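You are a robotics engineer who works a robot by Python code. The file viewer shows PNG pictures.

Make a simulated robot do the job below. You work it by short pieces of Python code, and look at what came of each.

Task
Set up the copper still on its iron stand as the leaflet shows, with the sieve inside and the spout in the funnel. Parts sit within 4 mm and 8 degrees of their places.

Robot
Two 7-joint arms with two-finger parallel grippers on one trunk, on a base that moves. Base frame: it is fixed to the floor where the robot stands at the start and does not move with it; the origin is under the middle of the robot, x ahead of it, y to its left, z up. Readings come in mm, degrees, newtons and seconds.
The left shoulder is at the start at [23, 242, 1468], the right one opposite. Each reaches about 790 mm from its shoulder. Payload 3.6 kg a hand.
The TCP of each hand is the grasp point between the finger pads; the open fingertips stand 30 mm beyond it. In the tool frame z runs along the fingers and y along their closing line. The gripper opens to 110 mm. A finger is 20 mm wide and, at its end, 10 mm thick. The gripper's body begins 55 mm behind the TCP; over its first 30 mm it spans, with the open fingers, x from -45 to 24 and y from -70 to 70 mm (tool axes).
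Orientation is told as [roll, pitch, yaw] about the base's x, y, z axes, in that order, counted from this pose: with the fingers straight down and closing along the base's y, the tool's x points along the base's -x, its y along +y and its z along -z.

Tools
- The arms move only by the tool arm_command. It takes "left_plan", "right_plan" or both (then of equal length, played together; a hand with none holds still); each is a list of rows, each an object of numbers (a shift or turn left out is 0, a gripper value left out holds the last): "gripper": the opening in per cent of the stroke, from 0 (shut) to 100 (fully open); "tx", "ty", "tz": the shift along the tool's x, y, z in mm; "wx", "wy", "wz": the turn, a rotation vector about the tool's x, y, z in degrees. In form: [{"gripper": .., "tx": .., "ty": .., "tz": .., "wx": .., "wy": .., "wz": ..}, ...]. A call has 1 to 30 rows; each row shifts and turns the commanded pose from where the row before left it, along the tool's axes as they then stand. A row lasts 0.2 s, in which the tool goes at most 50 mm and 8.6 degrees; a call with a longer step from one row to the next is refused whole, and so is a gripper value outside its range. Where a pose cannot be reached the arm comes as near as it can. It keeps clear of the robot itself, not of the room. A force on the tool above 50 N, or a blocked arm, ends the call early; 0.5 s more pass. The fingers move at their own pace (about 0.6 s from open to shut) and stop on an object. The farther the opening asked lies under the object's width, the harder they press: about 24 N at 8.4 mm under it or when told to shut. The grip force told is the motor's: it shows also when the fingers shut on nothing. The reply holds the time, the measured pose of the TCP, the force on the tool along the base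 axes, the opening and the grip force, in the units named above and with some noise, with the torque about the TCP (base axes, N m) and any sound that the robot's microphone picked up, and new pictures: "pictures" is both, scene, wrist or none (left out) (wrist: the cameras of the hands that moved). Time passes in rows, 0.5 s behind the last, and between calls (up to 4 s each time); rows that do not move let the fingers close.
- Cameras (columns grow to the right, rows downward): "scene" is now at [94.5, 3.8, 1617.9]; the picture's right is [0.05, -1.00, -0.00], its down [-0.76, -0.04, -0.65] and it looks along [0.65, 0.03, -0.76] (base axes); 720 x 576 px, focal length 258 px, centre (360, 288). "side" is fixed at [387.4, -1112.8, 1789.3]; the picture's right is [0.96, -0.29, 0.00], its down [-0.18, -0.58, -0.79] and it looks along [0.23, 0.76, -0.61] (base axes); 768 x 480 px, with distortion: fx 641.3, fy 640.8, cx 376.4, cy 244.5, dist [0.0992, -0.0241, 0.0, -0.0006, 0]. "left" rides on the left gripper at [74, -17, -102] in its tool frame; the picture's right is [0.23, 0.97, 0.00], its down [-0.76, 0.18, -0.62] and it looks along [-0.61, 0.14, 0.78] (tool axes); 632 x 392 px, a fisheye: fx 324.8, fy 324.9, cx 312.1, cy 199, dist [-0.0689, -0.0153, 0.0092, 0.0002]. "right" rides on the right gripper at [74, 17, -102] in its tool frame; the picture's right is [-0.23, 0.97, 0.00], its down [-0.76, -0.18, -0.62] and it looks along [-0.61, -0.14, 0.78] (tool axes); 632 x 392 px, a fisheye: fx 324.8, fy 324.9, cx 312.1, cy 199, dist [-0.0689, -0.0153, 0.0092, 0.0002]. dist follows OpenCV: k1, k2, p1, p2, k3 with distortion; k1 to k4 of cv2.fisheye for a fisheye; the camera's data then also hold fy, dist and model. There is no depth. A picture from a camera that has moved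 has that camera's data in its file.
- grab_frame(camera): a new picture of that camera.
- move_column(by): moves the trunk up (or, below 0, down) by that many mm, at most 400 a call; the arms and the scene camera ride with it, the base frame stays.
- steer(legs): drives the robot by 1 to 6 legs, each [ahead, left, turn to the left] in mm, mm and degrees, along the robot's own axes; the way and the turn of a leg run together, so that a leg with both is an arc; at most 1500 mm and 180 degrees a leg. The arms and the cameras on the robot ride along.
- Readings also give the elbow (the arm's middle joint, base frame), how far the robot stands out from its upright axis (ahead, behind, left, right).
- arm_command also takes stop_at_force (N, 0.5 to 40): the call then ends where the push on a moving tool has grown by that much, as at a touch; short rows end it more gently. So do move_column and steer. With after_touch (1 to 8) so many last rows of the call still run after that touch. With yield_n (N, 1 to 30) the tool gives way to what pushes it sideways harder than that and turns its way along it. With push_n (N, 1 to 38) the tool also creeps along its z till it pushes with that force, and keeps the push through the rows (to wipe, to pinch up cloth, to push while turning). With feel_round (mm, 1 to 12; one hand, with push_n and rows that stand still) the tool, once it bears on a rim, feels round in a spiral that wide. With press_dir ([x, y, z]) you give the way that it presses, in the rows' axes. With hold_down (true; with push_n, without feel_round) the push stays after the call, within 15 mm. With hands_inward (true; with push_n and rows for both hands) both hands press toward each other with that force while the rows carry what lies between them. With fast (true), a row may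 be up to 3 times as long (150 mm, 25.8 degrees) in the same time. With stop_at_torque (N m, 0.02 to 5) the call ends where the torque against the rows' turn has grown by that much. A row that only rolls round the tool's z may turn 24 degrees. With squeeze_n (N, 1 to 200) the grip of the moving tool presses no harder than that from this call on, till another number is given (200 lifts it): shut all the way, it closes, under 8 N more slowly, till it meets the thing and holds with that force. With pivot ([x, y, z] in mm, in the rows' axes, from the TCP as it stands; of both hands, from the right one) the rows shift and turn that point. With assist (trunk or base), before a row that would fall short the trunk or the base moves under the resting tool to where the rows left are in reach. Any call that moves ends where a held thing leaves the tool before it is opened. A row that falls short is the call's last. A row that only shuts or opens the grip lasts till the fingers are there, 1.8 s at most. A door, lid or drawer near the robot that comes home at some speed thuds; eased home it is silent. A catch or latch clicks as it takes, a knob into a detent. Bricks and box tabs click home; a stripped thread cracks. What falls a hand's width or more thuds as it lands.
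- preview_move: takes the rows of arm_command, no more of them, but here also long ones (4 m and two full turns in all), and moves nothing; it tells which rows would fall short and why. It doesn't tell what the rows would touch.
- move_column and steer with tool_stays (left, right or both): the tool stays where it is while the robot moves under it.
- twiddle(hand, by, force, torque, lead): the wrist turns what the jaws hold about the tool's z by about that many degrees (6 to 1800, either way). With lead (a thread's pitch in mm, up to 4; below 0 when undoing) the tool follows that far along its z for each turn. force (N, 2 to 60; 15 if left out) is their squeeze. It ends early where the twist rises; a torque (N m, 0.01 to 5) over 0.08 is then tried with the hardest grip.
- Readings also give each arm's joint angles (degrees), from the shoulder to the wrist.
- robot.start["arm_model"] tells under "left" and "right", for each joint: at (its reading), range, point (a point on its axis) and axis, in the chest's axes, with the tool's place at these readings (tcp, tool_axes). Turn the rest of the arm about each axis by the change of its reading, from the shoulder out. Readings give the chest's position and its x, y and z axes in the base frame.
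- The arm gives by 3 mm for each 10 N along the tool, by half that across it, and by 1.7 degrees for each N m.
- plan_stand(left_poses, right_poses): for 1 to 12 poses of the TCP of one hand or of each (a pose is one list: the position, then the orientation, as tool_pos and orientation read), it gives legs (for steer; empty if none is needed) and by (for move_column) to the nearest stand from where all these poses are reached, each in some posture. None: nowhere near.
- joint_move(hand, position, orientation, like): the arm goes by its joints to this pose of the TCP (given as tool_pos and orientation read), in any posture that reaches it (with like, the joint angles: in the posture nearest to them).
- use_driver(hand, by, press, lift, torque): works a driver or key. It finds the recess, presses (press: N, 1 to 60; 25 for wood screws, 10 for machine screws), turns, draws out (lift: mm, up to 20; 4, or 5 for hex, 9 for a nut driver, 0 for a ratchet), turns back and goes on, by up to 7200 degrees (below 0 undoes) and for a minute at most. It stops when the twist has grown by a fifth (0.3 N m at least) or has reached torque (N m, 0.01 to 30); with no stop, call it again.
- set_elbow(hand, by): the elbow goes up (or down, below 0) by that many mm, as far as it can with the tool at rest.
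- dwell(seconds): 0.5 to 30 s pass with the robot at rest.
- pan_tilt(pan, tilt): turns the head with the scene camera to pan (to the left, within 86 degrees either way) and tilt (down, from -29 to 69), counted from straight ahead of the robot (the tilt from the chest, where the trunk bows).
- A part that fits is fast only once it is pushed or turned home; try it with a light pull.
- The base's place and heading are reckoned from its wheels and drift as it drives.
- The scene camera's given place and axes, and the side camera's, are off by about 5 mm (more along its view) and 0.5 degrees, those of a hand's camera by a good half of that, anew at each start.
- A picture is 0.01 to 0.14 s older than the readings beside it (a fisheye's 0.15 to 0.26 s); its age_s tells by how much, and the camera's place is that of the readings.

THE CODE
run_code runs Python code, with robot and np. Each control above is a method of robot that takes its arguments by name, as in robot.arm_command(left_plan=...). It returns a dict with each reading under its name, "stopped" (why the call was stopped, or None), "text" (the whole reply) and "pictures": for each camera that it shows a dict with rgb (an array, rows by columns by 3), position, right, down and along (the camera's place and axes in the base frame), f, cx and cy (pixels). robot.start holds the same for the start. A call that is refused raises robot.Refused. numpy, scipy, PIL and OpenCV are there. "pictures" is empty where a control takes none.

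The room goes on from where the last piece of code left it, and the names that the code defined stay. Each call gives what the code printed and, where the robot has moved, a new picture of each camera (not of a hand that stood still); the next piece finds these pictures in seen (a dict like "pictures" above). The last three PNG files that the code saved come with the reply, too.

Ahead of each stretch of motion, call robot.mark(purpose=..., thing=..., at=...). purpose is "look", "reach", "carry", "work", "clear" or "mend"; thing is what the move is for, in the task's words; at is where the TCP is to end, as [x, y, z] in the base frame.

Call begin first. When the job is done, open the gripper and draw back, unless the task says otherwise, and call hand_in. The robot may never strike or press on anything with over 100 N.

Request:
begin()

```text
The code runs in /workdir/runs/start0.
time_s: 0.0
left_tool_pos: [452.8, 145.5, 1120.3]
left_orientation: [-0.1, 0.0, 0.0]
left_wrist_force: [0.0, -0.3, 0.2]
left_moment: [-0.04, -0.01, 0.04]
left_grip_width: 110.1
left_finger_force: 0.0
left_joint angles: [27.4, -6.3, -10.8, 89.8, 70.7, -160.9, 83.6]
left_elbow: [190.6, 201.8, 1204.6]
right_tool_pos: [401.6, -249.5, 1206.0]
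right_orientation: [0.0, -0.1, -0.1]
right_wrist_force: [-0.3, -0.9, -0.3]
right_moment: [0.02, 0.01, -0.04]
right_grip_width: 110.0
right_finger_force: 0.1
right_joint angles: [76.9, 54.1, -86.6, 111.9, -132.8, 103.8, -154.6]
right_elbow: [223.1, -478.5, 1418.8]
trunk travel left (down, up): [-582.0, 182.0]
robot x, y, heading: [1.5, 1.8, -0.1]
stands out: [501.0, 270.0, 300.0, 543.0]
chest position: [4.0, 0.4, 1468.8]
chest axes: [[1.0, 0.0, -0.0098], [0.0, 1.0, 0.0001], [0.0098, -0.0001, 1.0]]
head pan, tilt: [2.9, 49.7]
at 0 s; pictures: scene, right, left, side
```

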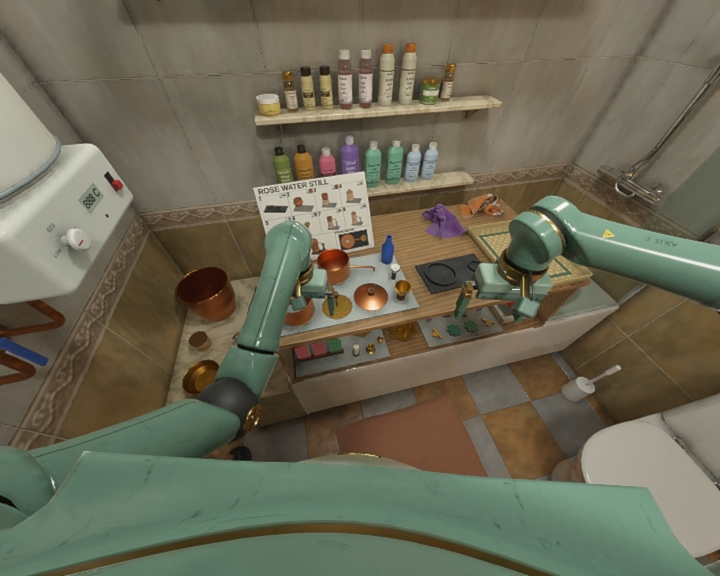

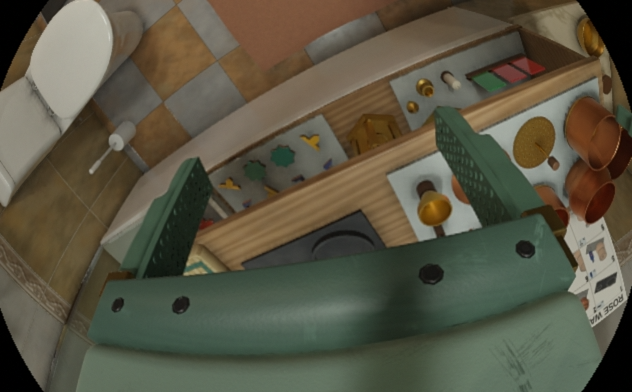

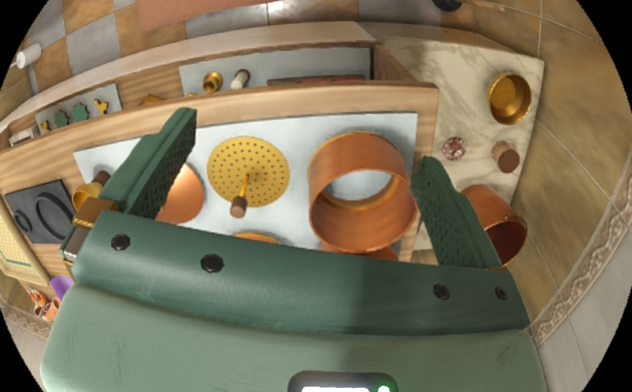

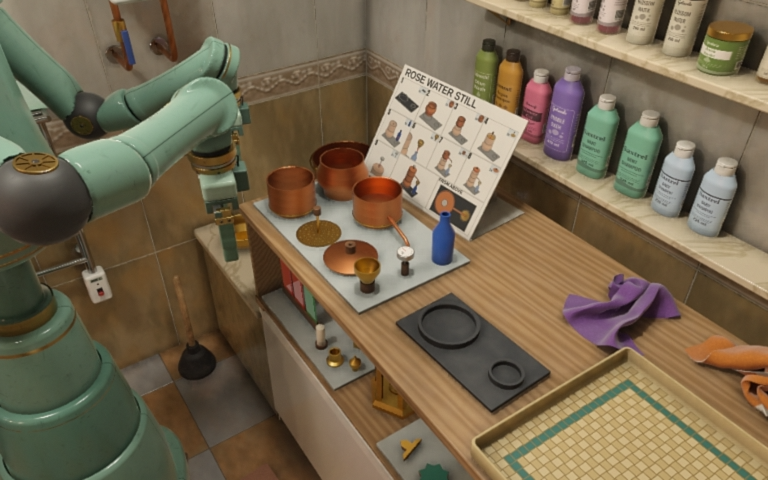

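```python
import numpy as np, cv2
from PIL import Image
print(robot.start.keys())
P=robot.start['pictures']
for k,v in P.items():
    print(k,{a:(b if a!='rgb' else b.shape) for a,b in v.items()})
def crop(p,box,s,name):
    im=Image.fromarray(p['rgb']).crop(box)
    im=im.resize((im.width*s,im.height*s),Image.LANCZOS); im.save(name)
crop(P['side'],(350,50,550,250),6,'a.png')
crop(P['scene'],(240,160,400,280),7,'b.png')
crop(P['side'],(240,140,570,430),4,'c.png')
print(robot.start['arm_model'])
```

```text
dict_keys(['stopped', 'text', 'time_s', 'left_tool_pos', 'left_orientation', 'left_wrist_force', 'left_moment', 'left_grip_width', 'left_finger_force', 'left_joint angles', 'left_elbow', 'right_tool_pos', 'right_orientation', 'right_wrist_force', 'right_moment', 'right_grip_width', 'right_finger_force', 'right_joint angles', 'right_elbow', 'trunk travel left (down, up)', 'robot x, y, heading', 'stands out', 'chest position', 'chest axes', 'head pan, tilt', 'pictures', 'arm_model'])
scene {'position': array([  94.5,    3.8, 1617.9]), 'right': array([ 5.090e-02, -9.987e-01, -1.000e-04]), 'down': array([-0.7621, -0.0388, -0.6463]), 'along': array([ 0.6454,  0.033 , -0.7631]), 'f': 257.8, 'cx': 360.0, 'cy': 288.0, 'age_s': 0.028, 'rgb': (576, 720, 3)}
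right {'position': array([ 328.5, -233.3, 1308. ]), 'right': array([2.263e-01, 9.740e-01, 4.000e-04]), 'down': array([ 0.7628, -0.1775,  0.6217]), 'along': array([ 0.6057, -0.1404, -0.7832]), 'f': 324.8, 'cx': 312.1, 'cy': 199.0, 'fy': 324.9, 'dist': array([-0.0689, -0.0153,  0.0092,  0.0002]), 'model': 'fisheye', 'age_s': 0.221, 'rgb': (392, 632, 3)}
left {'position': array([ 379.2,  128.5, 1221.8]), 'right': array([-2.269e-01,  9.739e-01, -6.000e-04]), 'down': array([0.7631, 0.1781, 0.6214]), 'along': array([ 0.6052,  0.1406, -0.7836]), 'f': 324.8, 'cx': 312.1, 'cy': 199.0, 'fy': 324.9, 'dist': array([-0.0689, -0.0153,  0.0092,  0.0002]), 'model': 'fisheye', 'age_s': 0.234, 'rgb': (392, 632, 3)}
side {'position': array([  387.4, -1112.8,  1789.3]), 'right': array([ 0.9559, -0.2937,  0.    ]), 'down': array([-0.1783, -0.5802, -0.7947]), 'along': array([ 0.2334,  0.7597, -0.607 ]), 'f': 641.3, 'cx': 376.4, 'cy': 244.5, 'fy': 640.8, 'dist': array([ 0.0992, -0.0241,  0.    , -0.0006,  0.    ]), 'model': 'radial', 'age_s': 0.091, 'rgb': (480, 768, 3)}
{'left': {'at': [27.36, -6.26, -10.84, 89.78, 70.7, -160.87, 83.55], 'range': [[-66.0, 170.0], [-23.0, 147.0], [-147.0, 147.0], [2.0, 144.0], [-164.0, 164.0], [-164.0, 164.0], [-172.0, 172.0]], 'point': [[19.4, 173.9, 0.2], [19.4, 241.9, 0.2], [62.2, 231.7, -82.4], [187.2, 202.4, -261.5], [280.1, 182.0, -244.2], [449.4, 145.3, -152.9], [449.9, 145.3, -207.9]], 'axis': [[0.0, -1.0, 0.0001], [0.888, 0.0001, 0.4599], [-0.4572, 0.1091, 0.8827], [-0.2162, -0.9763, 0.0087], [-0.8644, 0.1873, -0.4666], [-0.8652, -0.0971, 0.4919], [-0.0096, 0.0002, 1.0]], 'slides': [False, False, False, False, False, False, False], 'tcp': [451.2, 145.2, -342.9], 'tool_axes': [[-1.0, 0.0, -0.0096], [0.0, 1.0, -0.0002], [0.0096, -0.0002, -1.0]]}, 'right':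 {'at': [76.94, 54.11, -86.61, 111.85, -132.76, 103.78, -154.65], 'range': [[-66.0, 170.0], [-23.0, 147.0], [-147.0, 147.0], [2.0, 144.0], [-164.0, 164.0], [-164.0, 164.0], [-172.0, 172.0]], 'point': [[19.4, -173.5, 0.3], [19.4, -241.5, 0.3], [72.9, -317.4, -12.1], [221.0, -477.2, -44.6], [294.1, -415.0, -55.7], [398.1, -249.5, -68.7], [398.6, -249.5, -123.7]], 'axis': [[0.0, -1.0, 0.0001], [-0.2256, -0.0001, -0.9742], [0.5712, -0.8101, -0.1321], [0.1785, -0.0345, 0.9833], [0.531, 0.8447, -0.0668], [-0.366, 0.7823, -0.504], [0.0095, -0.0004, -1.0]], 'slides': [False, False, False, False, False, False, False], 'tcp': [399.9, -249.6, -258.7], 'tool_axes': [[-1.0, 0.0, -0.0095], [0.0, 1.0, -0.0004], [0.0095, -0.0004, -1.0]]}}
at 0 s; pictures: a.png, b.png, c.png
```

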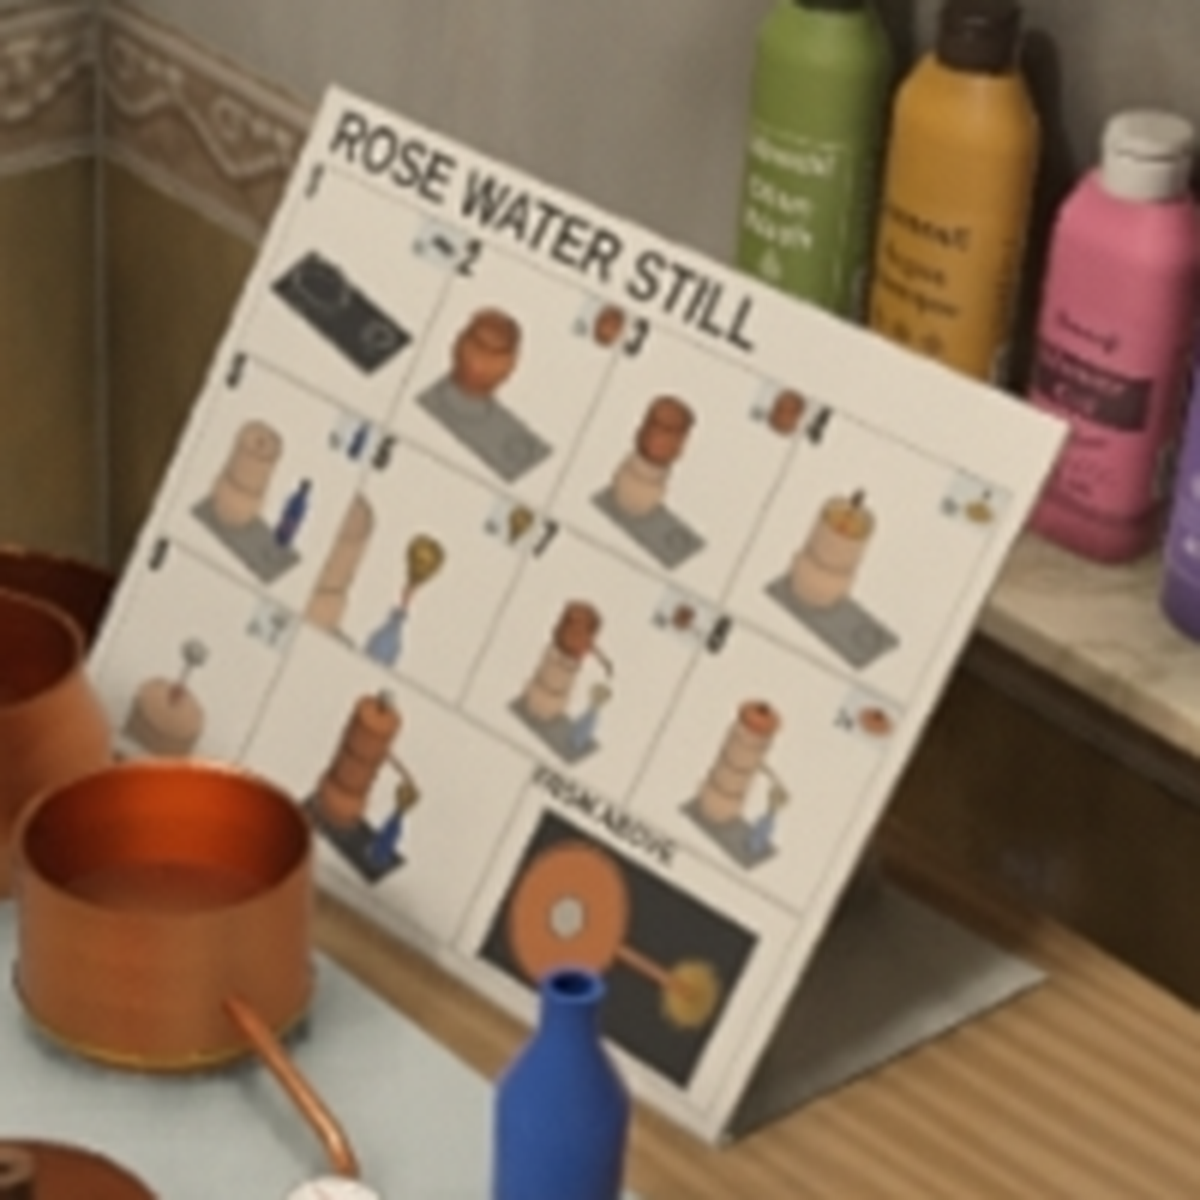

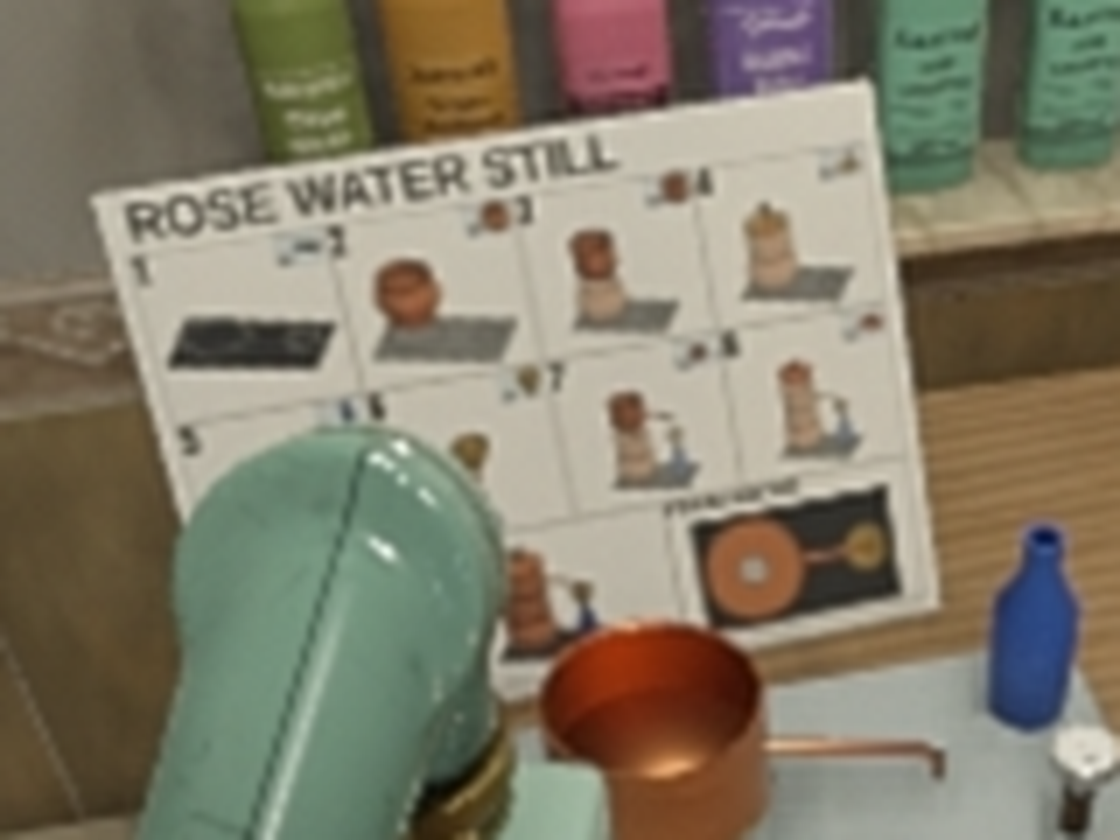

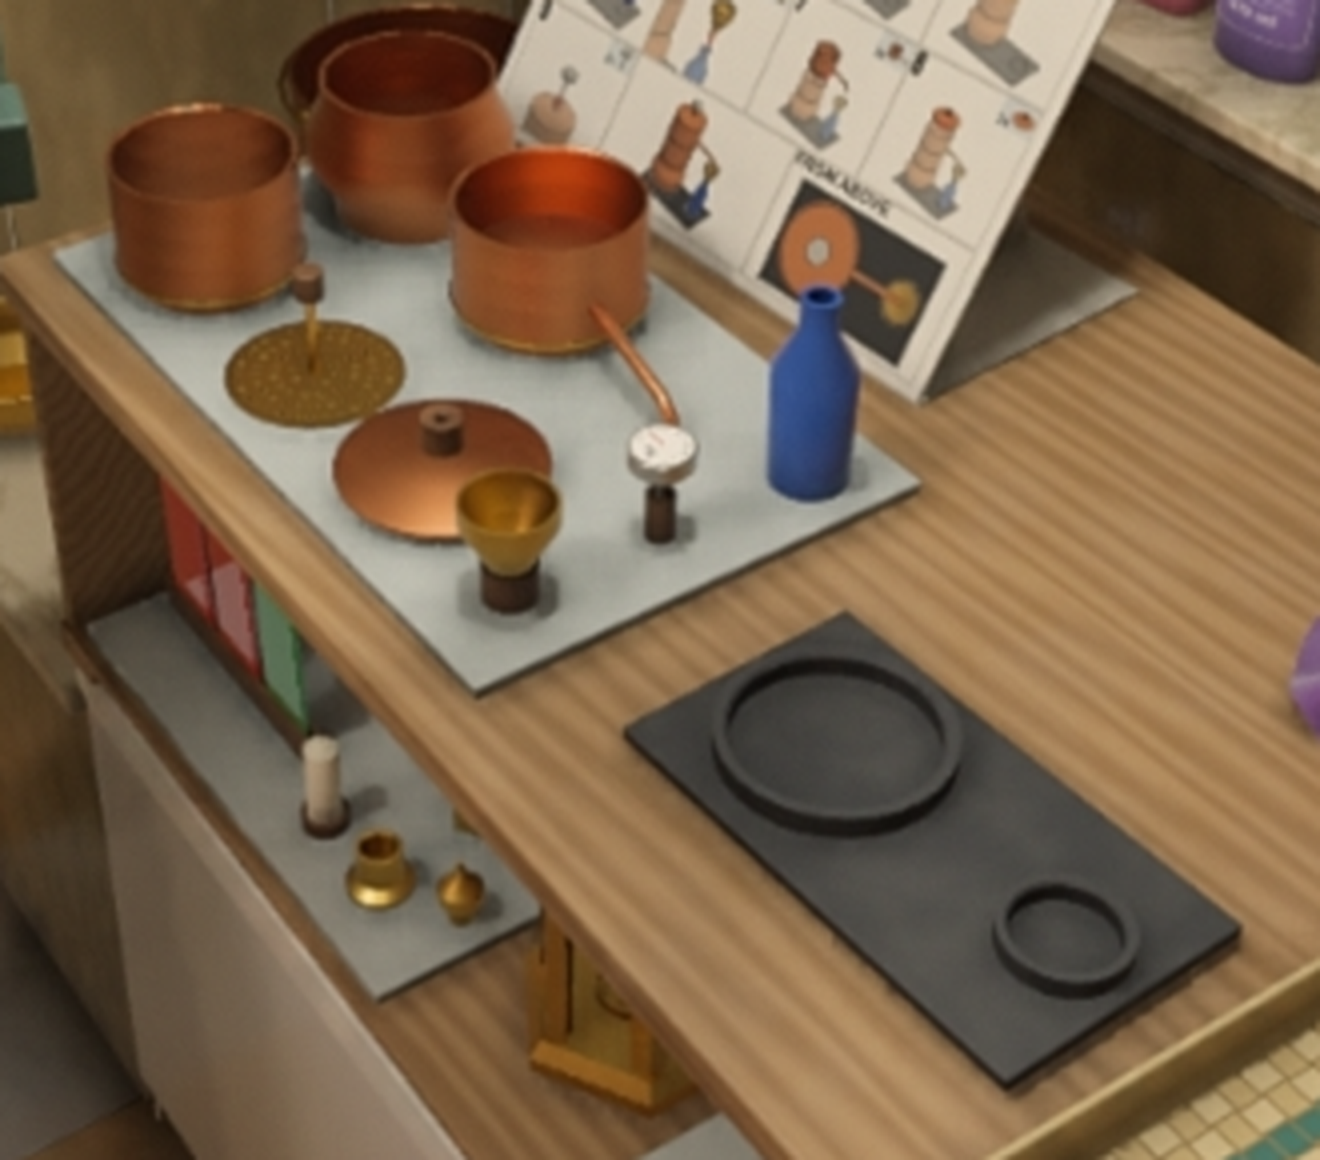

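```python
from scipy.spatial.transform import Rotation as Rot
from scipy.optimize import least_squares
def camR(p): 
    M=np.array([p['right'],p['down'],p['along']]).T
    u,s,vt=np.linalg.svd(M); return u@vt
def K(p): return np.array([[p['f'],0,p['cx']],[0,p.get('fy',p['f']),p['cy']],[0,0,1.]])
def proj(p,X):
    X=np.atleast_2d(np.array(X,float)); Xc=(X-p['position'])@camR(p)
    m=p.get('model')
    if m=='fisheye':
        r=np.hypot(Xc[:,0],Xc[:,1]); th=np.arctan2(r,Xc[:,2]); k=p['dist']
        td=th*(1+k[0]*th**2+k[1]*th**4+k[2]*th**6+k[3]*th**8)
        x=Xc[:,0]/np.maximum(r,1e-9)*td; y=Xc[:,1]/np.maximum(r,1e-9)*td
    else:
        x=Xc[:,0]/Xc[:,2]; y=Xc[:,1]/Xc[:,2]
        if m=='radial':
            k1,k2,p1,p2,k3=p['dist']; r2=x*x+y*y; d=1+k1*r2+k2*r2**2+k3*r2**3
            x,y=x*d+2*p1*x*y+p2*(r2+2*x*x), y*d+p1*(r2+2*y*y)+2*p2*x*y
    return np.c_[x*p['f']+p['cx'],y*p.get('fy',p['f'])+p['cy']]
def rays(p,uv):
    uv=np.atleast_2d(np.array(uv,float)); m=p.get('model')
    if m=='fisheye':
        x=(uv[:,0]-p['cx'])/p['f']; y=(uv[:,1]-p['cy'])/p['fy']; td=np.hypot(x,y); th=td.copy(); k=p['dist']
        for _ in range(30):
            th=th-(th*(1+k[0]*th**2+k[1]*th**4+k[2]*th**6+k[3]*th**8)-td)/(1+3*k[0]*th**2+5*k[1]*th**4+7*k[2]*th**6+9*k[3]*th**8)
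        s=np.sin(th)/np.maximum(td,1e-9); d=np.c_[x*s,y*s,np.cos(th)]
    elif m=='radial':
        q=cv2.undistortPoints(uv.reshape(-1,1,2),K(p),np.array(p['dist'])).reshape(-1,2); d=np.c_[q,np.ones(len(q))]
    else:
        d=np.c_[(uv[:,0]-p['cx'])/p['f'],(uv[:,1]-p['cy'])/p['f'],np.ones(len(uv))]
    d=d@camR(p).T
    return d/np.linalg.norm(d,axis=1)[:,None]
def onz(p,uv,z):
    d=rays(p,uv); t=(z-p['position'][2])/d[:,2]; return p['position']+d*t[:,None]
def tri(*obs):
    A=np.zeros((3,3));b=np.zeros(3)
    for p,uv in obs:
        d=rays(p,uv)[0]; M=np.eye(3)-np.outer(d,d); A+=M; b+=M@p['position']
    X=np.linalg.solve(A,b)
    return X.round(1),[ (proj(p,X)[0]-uv).round(1) for p,uv in obs]
def avg(cam,n=8):
    ps=[robot.grab_frame(camera=cam)['pictures'][cam] for _ in range(n)]
    q=dict(ps[-1]); q['rgbf']=np.mean([p['rgb'].astype(np.float32) for p in ps],0); q['rgb']=q['rgbf'].round().astype(np.uint8)
    for k in ['position','right','down','along']: q[k]=np.mean([p[k] for p in ps],0)
    return q
from PIL import ImageDraw
def view(p,box,s,name,pts=None,curves=None,grid=10,gamma=1.0):
    x0,y0,x1,y1=box
    a=p['rgb'][y0:y1,x0:x1]
    if gamma!=1: a=(255*(a/255.)**gamma).astype(np.uint8)
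    a=cv2.resize(a,None,fx=s,fy=s,interpolation=cv2.INTER_CUBIC)
    im=Image.fromarray(a); d=ImageDraw.Draw(im)
    f=lambda u,v:((u-x0+0.5)*s-0.5,(v-y0+0.5)*s-0.5)
    if grid:
        for u in range((x0//grid+1)*grid,x1,grid):
            X,_=f(u,0); d.line([(X,0),(X,8)],fill=(255,255,0)); d.text((X+2,8),str(u),fill=(255,255,0))
            for v in range((y0//grid+1)*grid,y1,grid):
                X,Y=f(u,v); d.ellipse([X-1,Y-1,X+1,Y+1],fill=(0,255,255))
        for v in range((y0//grid+1)*grid,y1,grid):
            _,Y=f(0,v); d.line([(0,Y),(8,Y)],fill=(255,255,0)); d.text((10,Y-5),str(v),fill=(255,255,0))
    if pts is not None:
        for u,v in proj(p,pts):
            X,Y=f(u,v); d.line([(X-6,Y),(X+6,Y)],fill=(255,0,255)); d.line([(X,Y-6),(X,Y+6)],fill=(255,0,255))
    if curves is not None:
        for c in curves:
            for u,v in proj(p,c):
                X,Y=f(u,v); d.ellipse([X-1,Y-1,X+1,Y+1],fill=(0,255,0))
    im.save(name)
def circ(c,r,n=60):
    t=np.linspace(0,2*np.pi,n,endpoint=False); return np.array(c,float)+np.c_[r*np.cos(t),r*np.sin(t),0*t]
S0={c:avg(c,10) for c in ['scene','side','left','right']}
# rectify leaflet
src=np.float32([[405,64],[528,120.5],[470,240.5],[349,181]])
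dst=np.float32([[0,0],[1300,0],[1300,1100],[0,1100]])
H=cv2.getPerspectiveTransform(src,dst)
Image.fromarray(cv2.warpPerspective(S0['side']['rgb'],H,(1300,1100),flags=cv2.INTER_LANCZOS4)).save('a.png')
view(S0['scene'],(270,225,430,345),8,'b.png')
view(S0['side'],(245,135,425,285),7,'c.png')
```

```text
at 0 s; pictures: a.png, b.png, c.png
```

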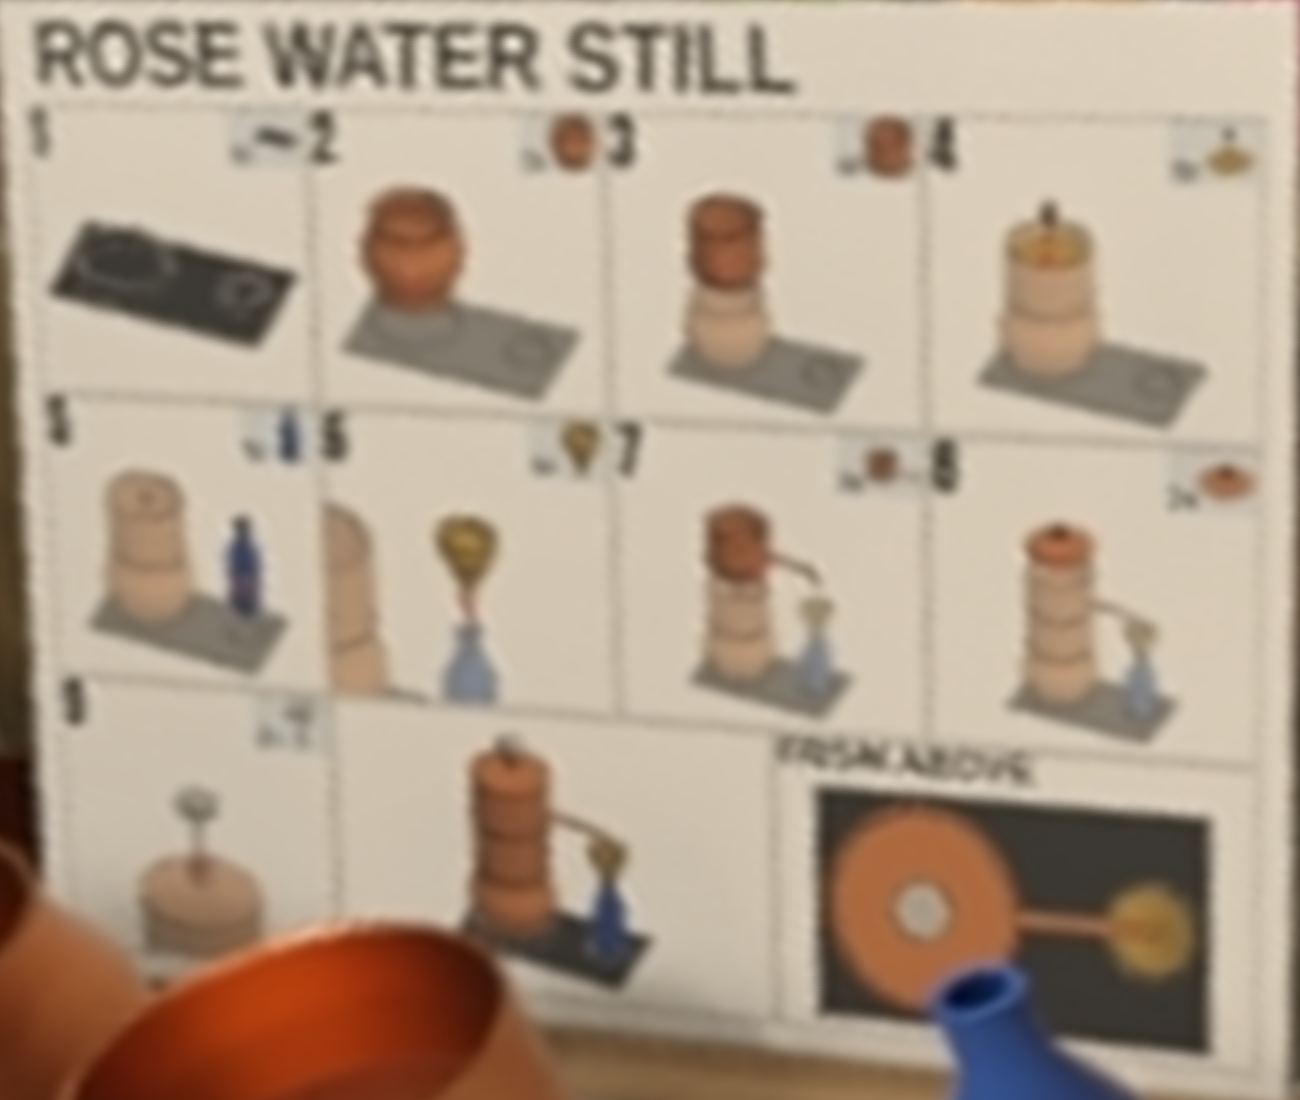

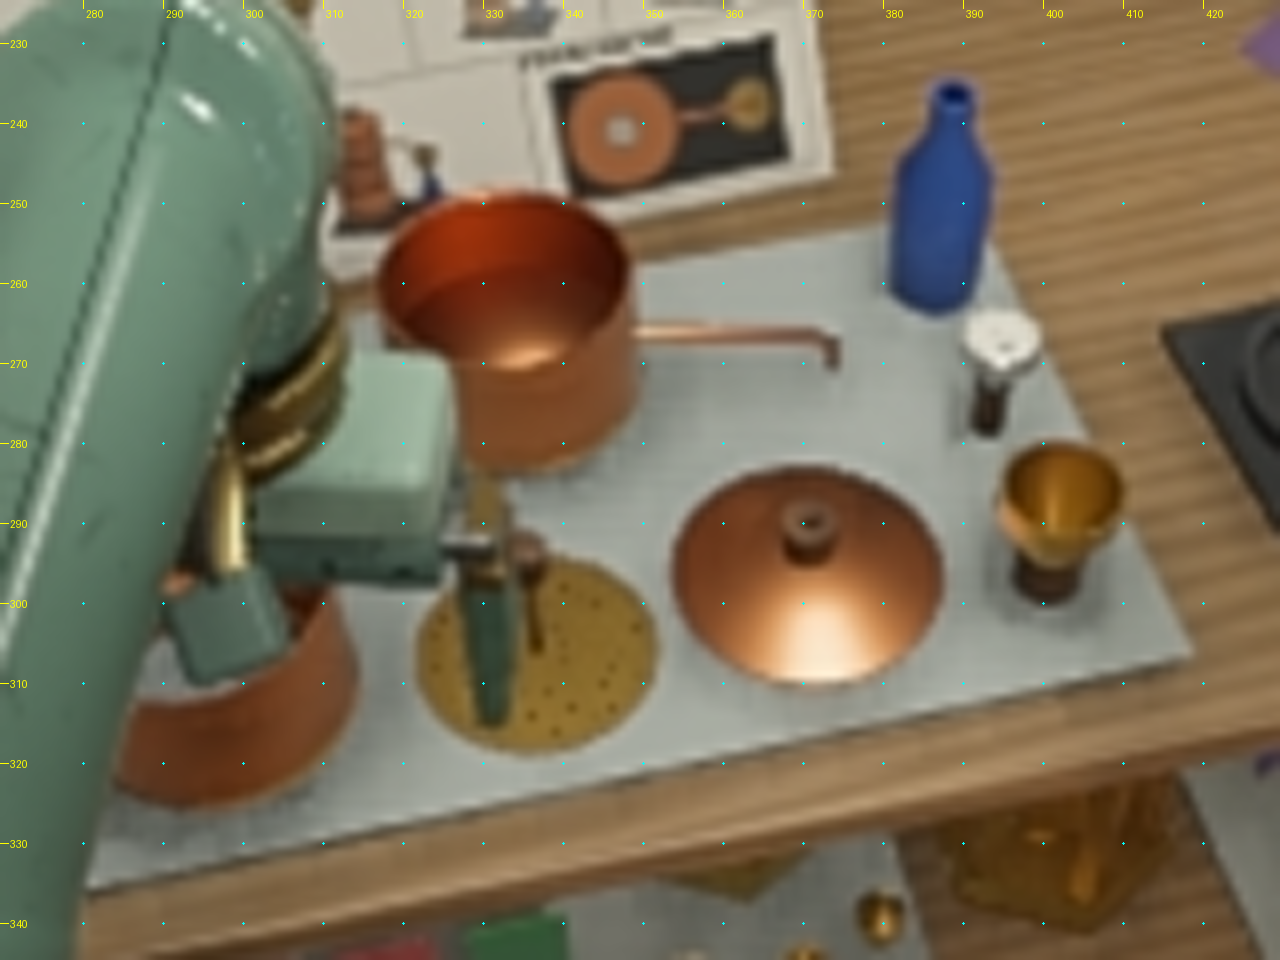

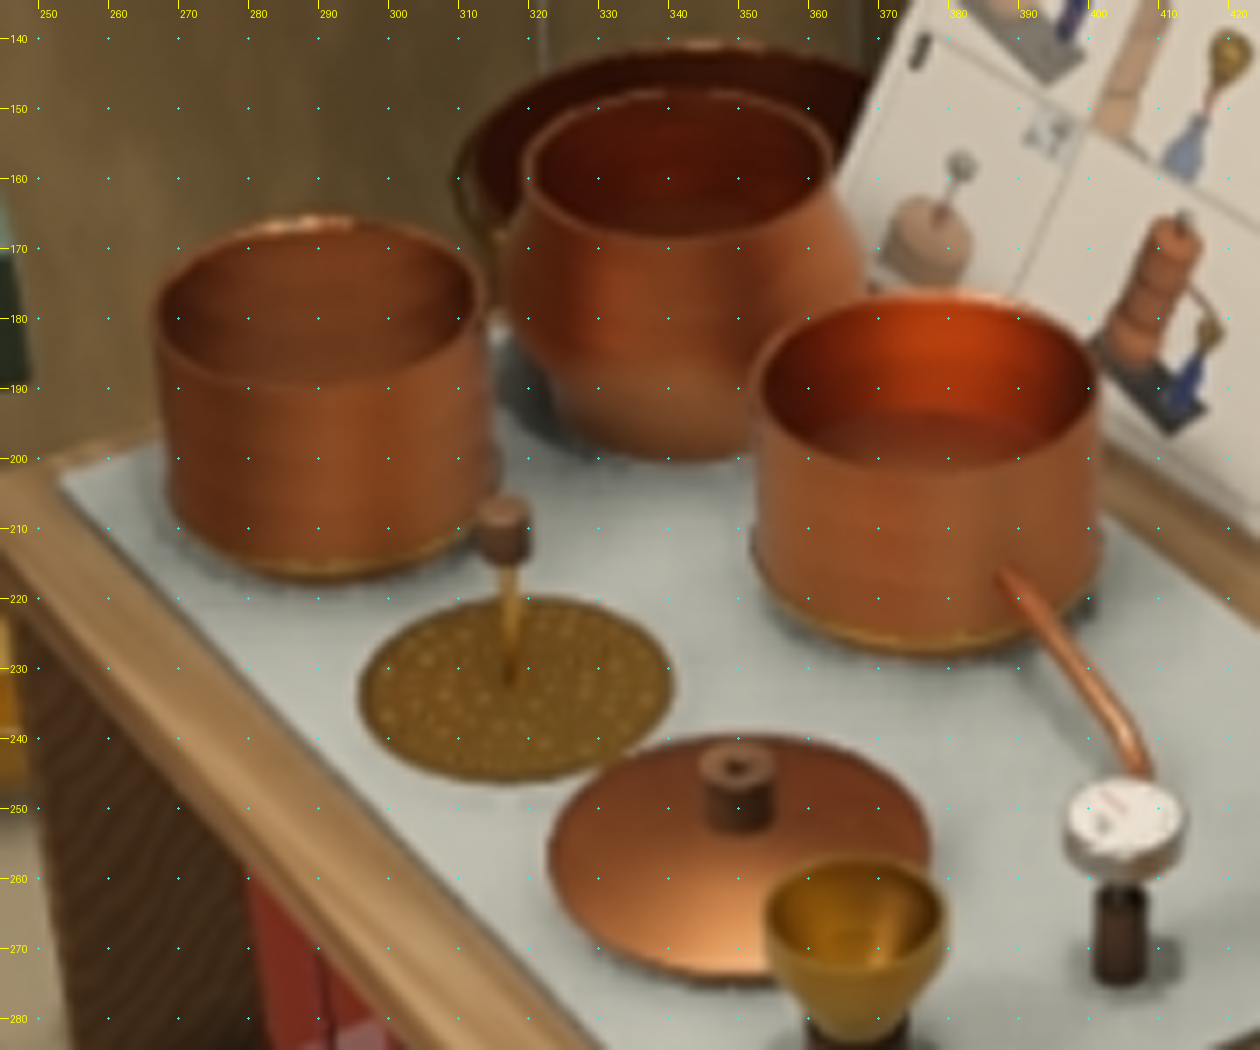

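```python
view(S0['side'],(335,200,485,320),8,'a.png')
view(S0['side'],(390,285,560,420),7,'b.png',gamma=0.7)
view(S0['scene'],(400,235,510,315),11,'c.png',gamma=0.7)
```

```text
at 0 s; pictures: a.png, b.png, c.png
```

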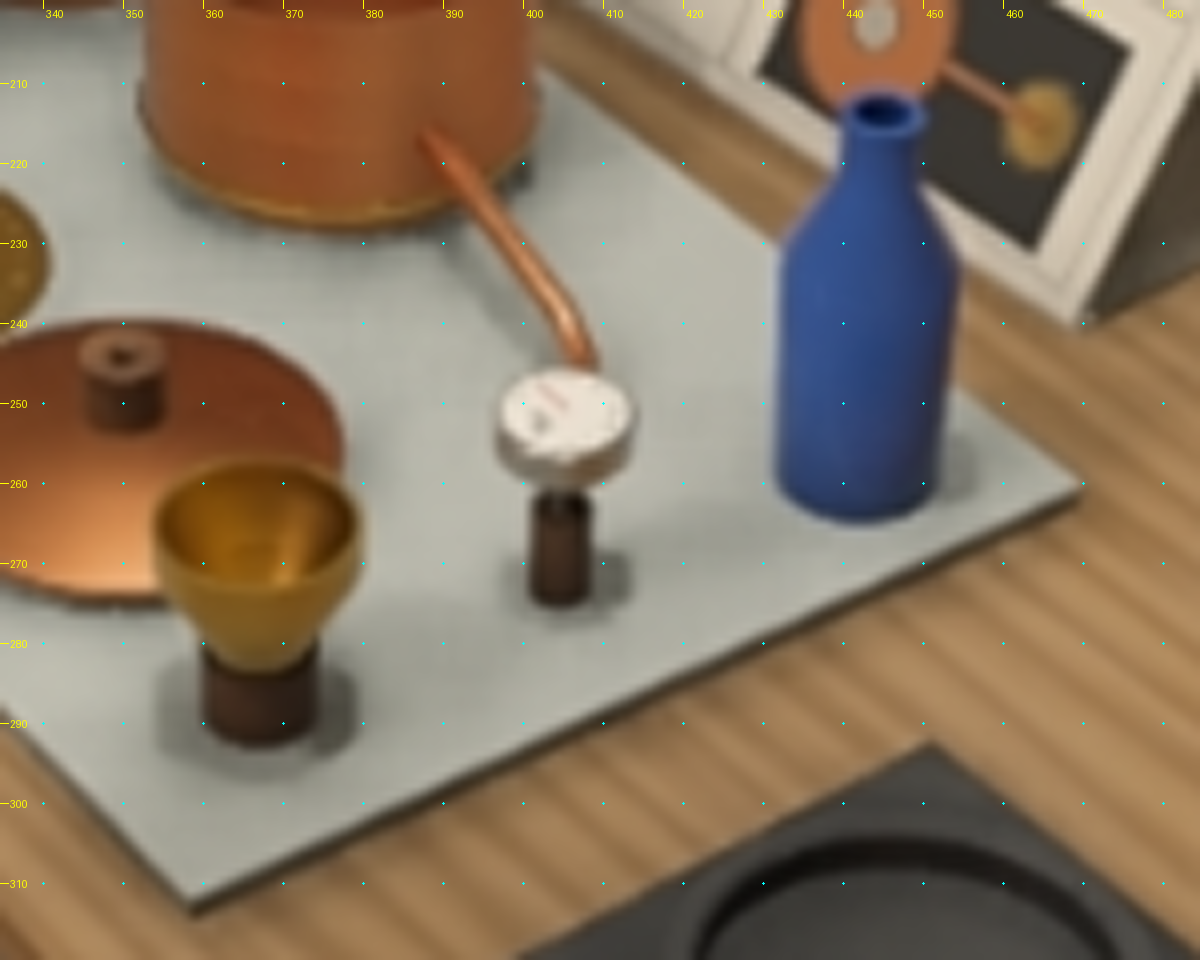

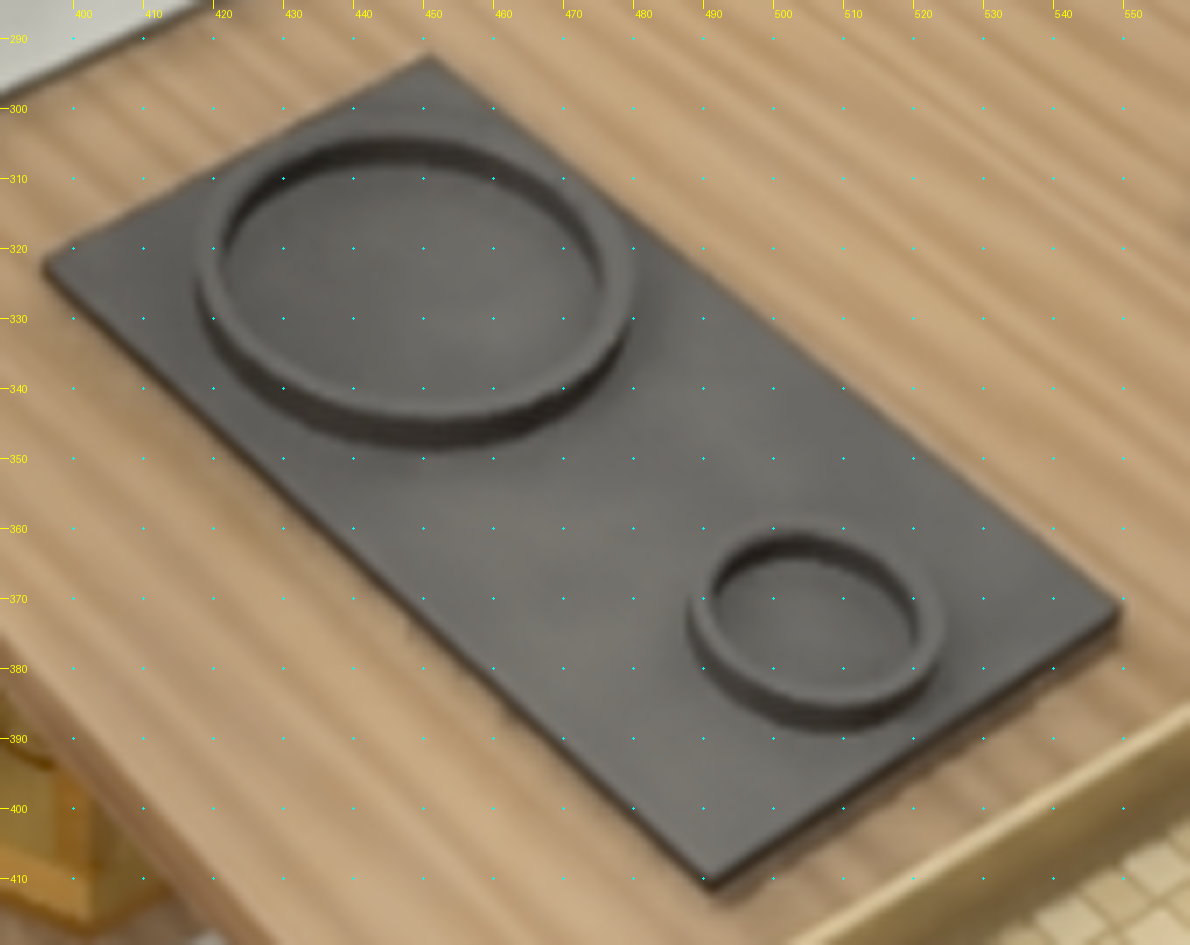

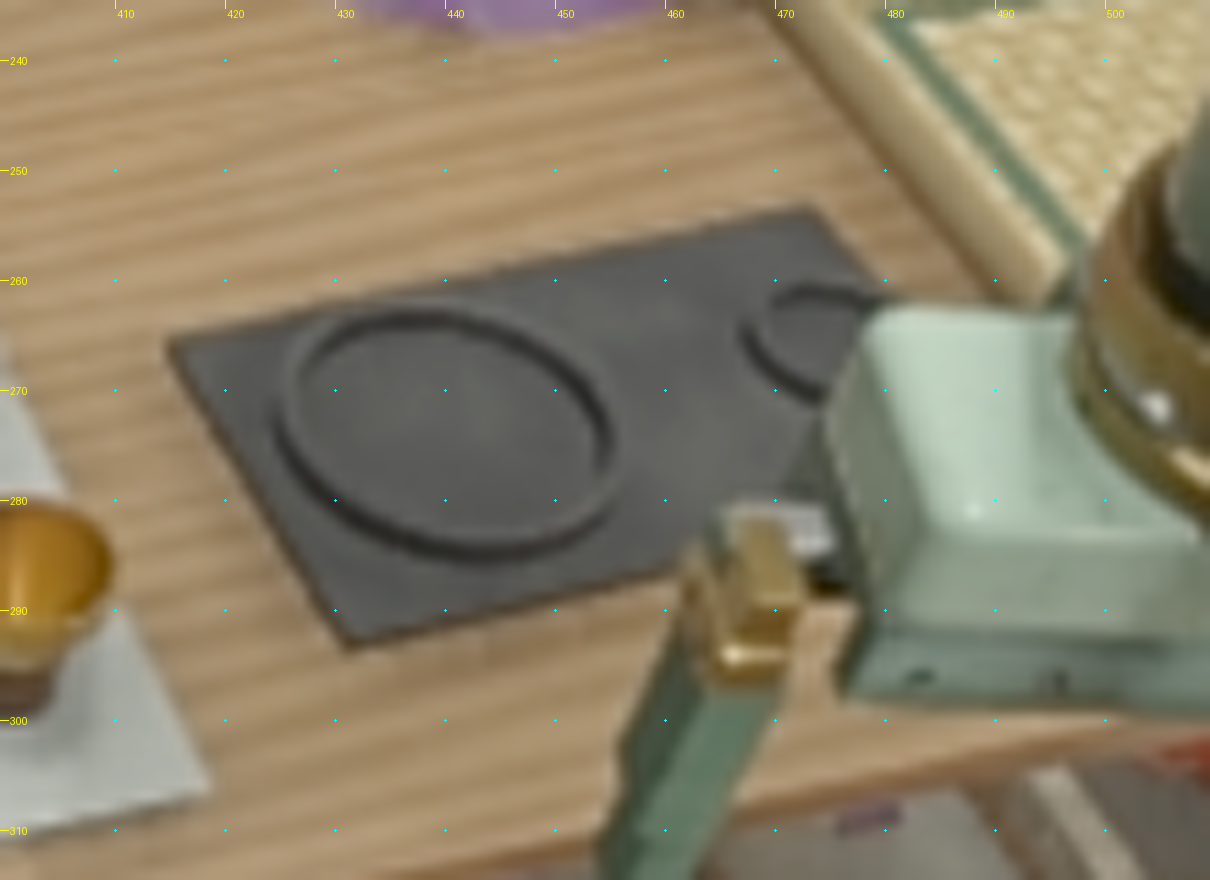

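```python
view(S0['left'],(190,90,440,280),5,'a.png',grid=20)
view(S0['left'],(0,120,220,280),6,'b.png',grid=20)
view(S0['right'],(370,60,632,260),5,'c.png',grid=20)
```

```text
at 0 s; pictures: a.png, b.png, c.png
```

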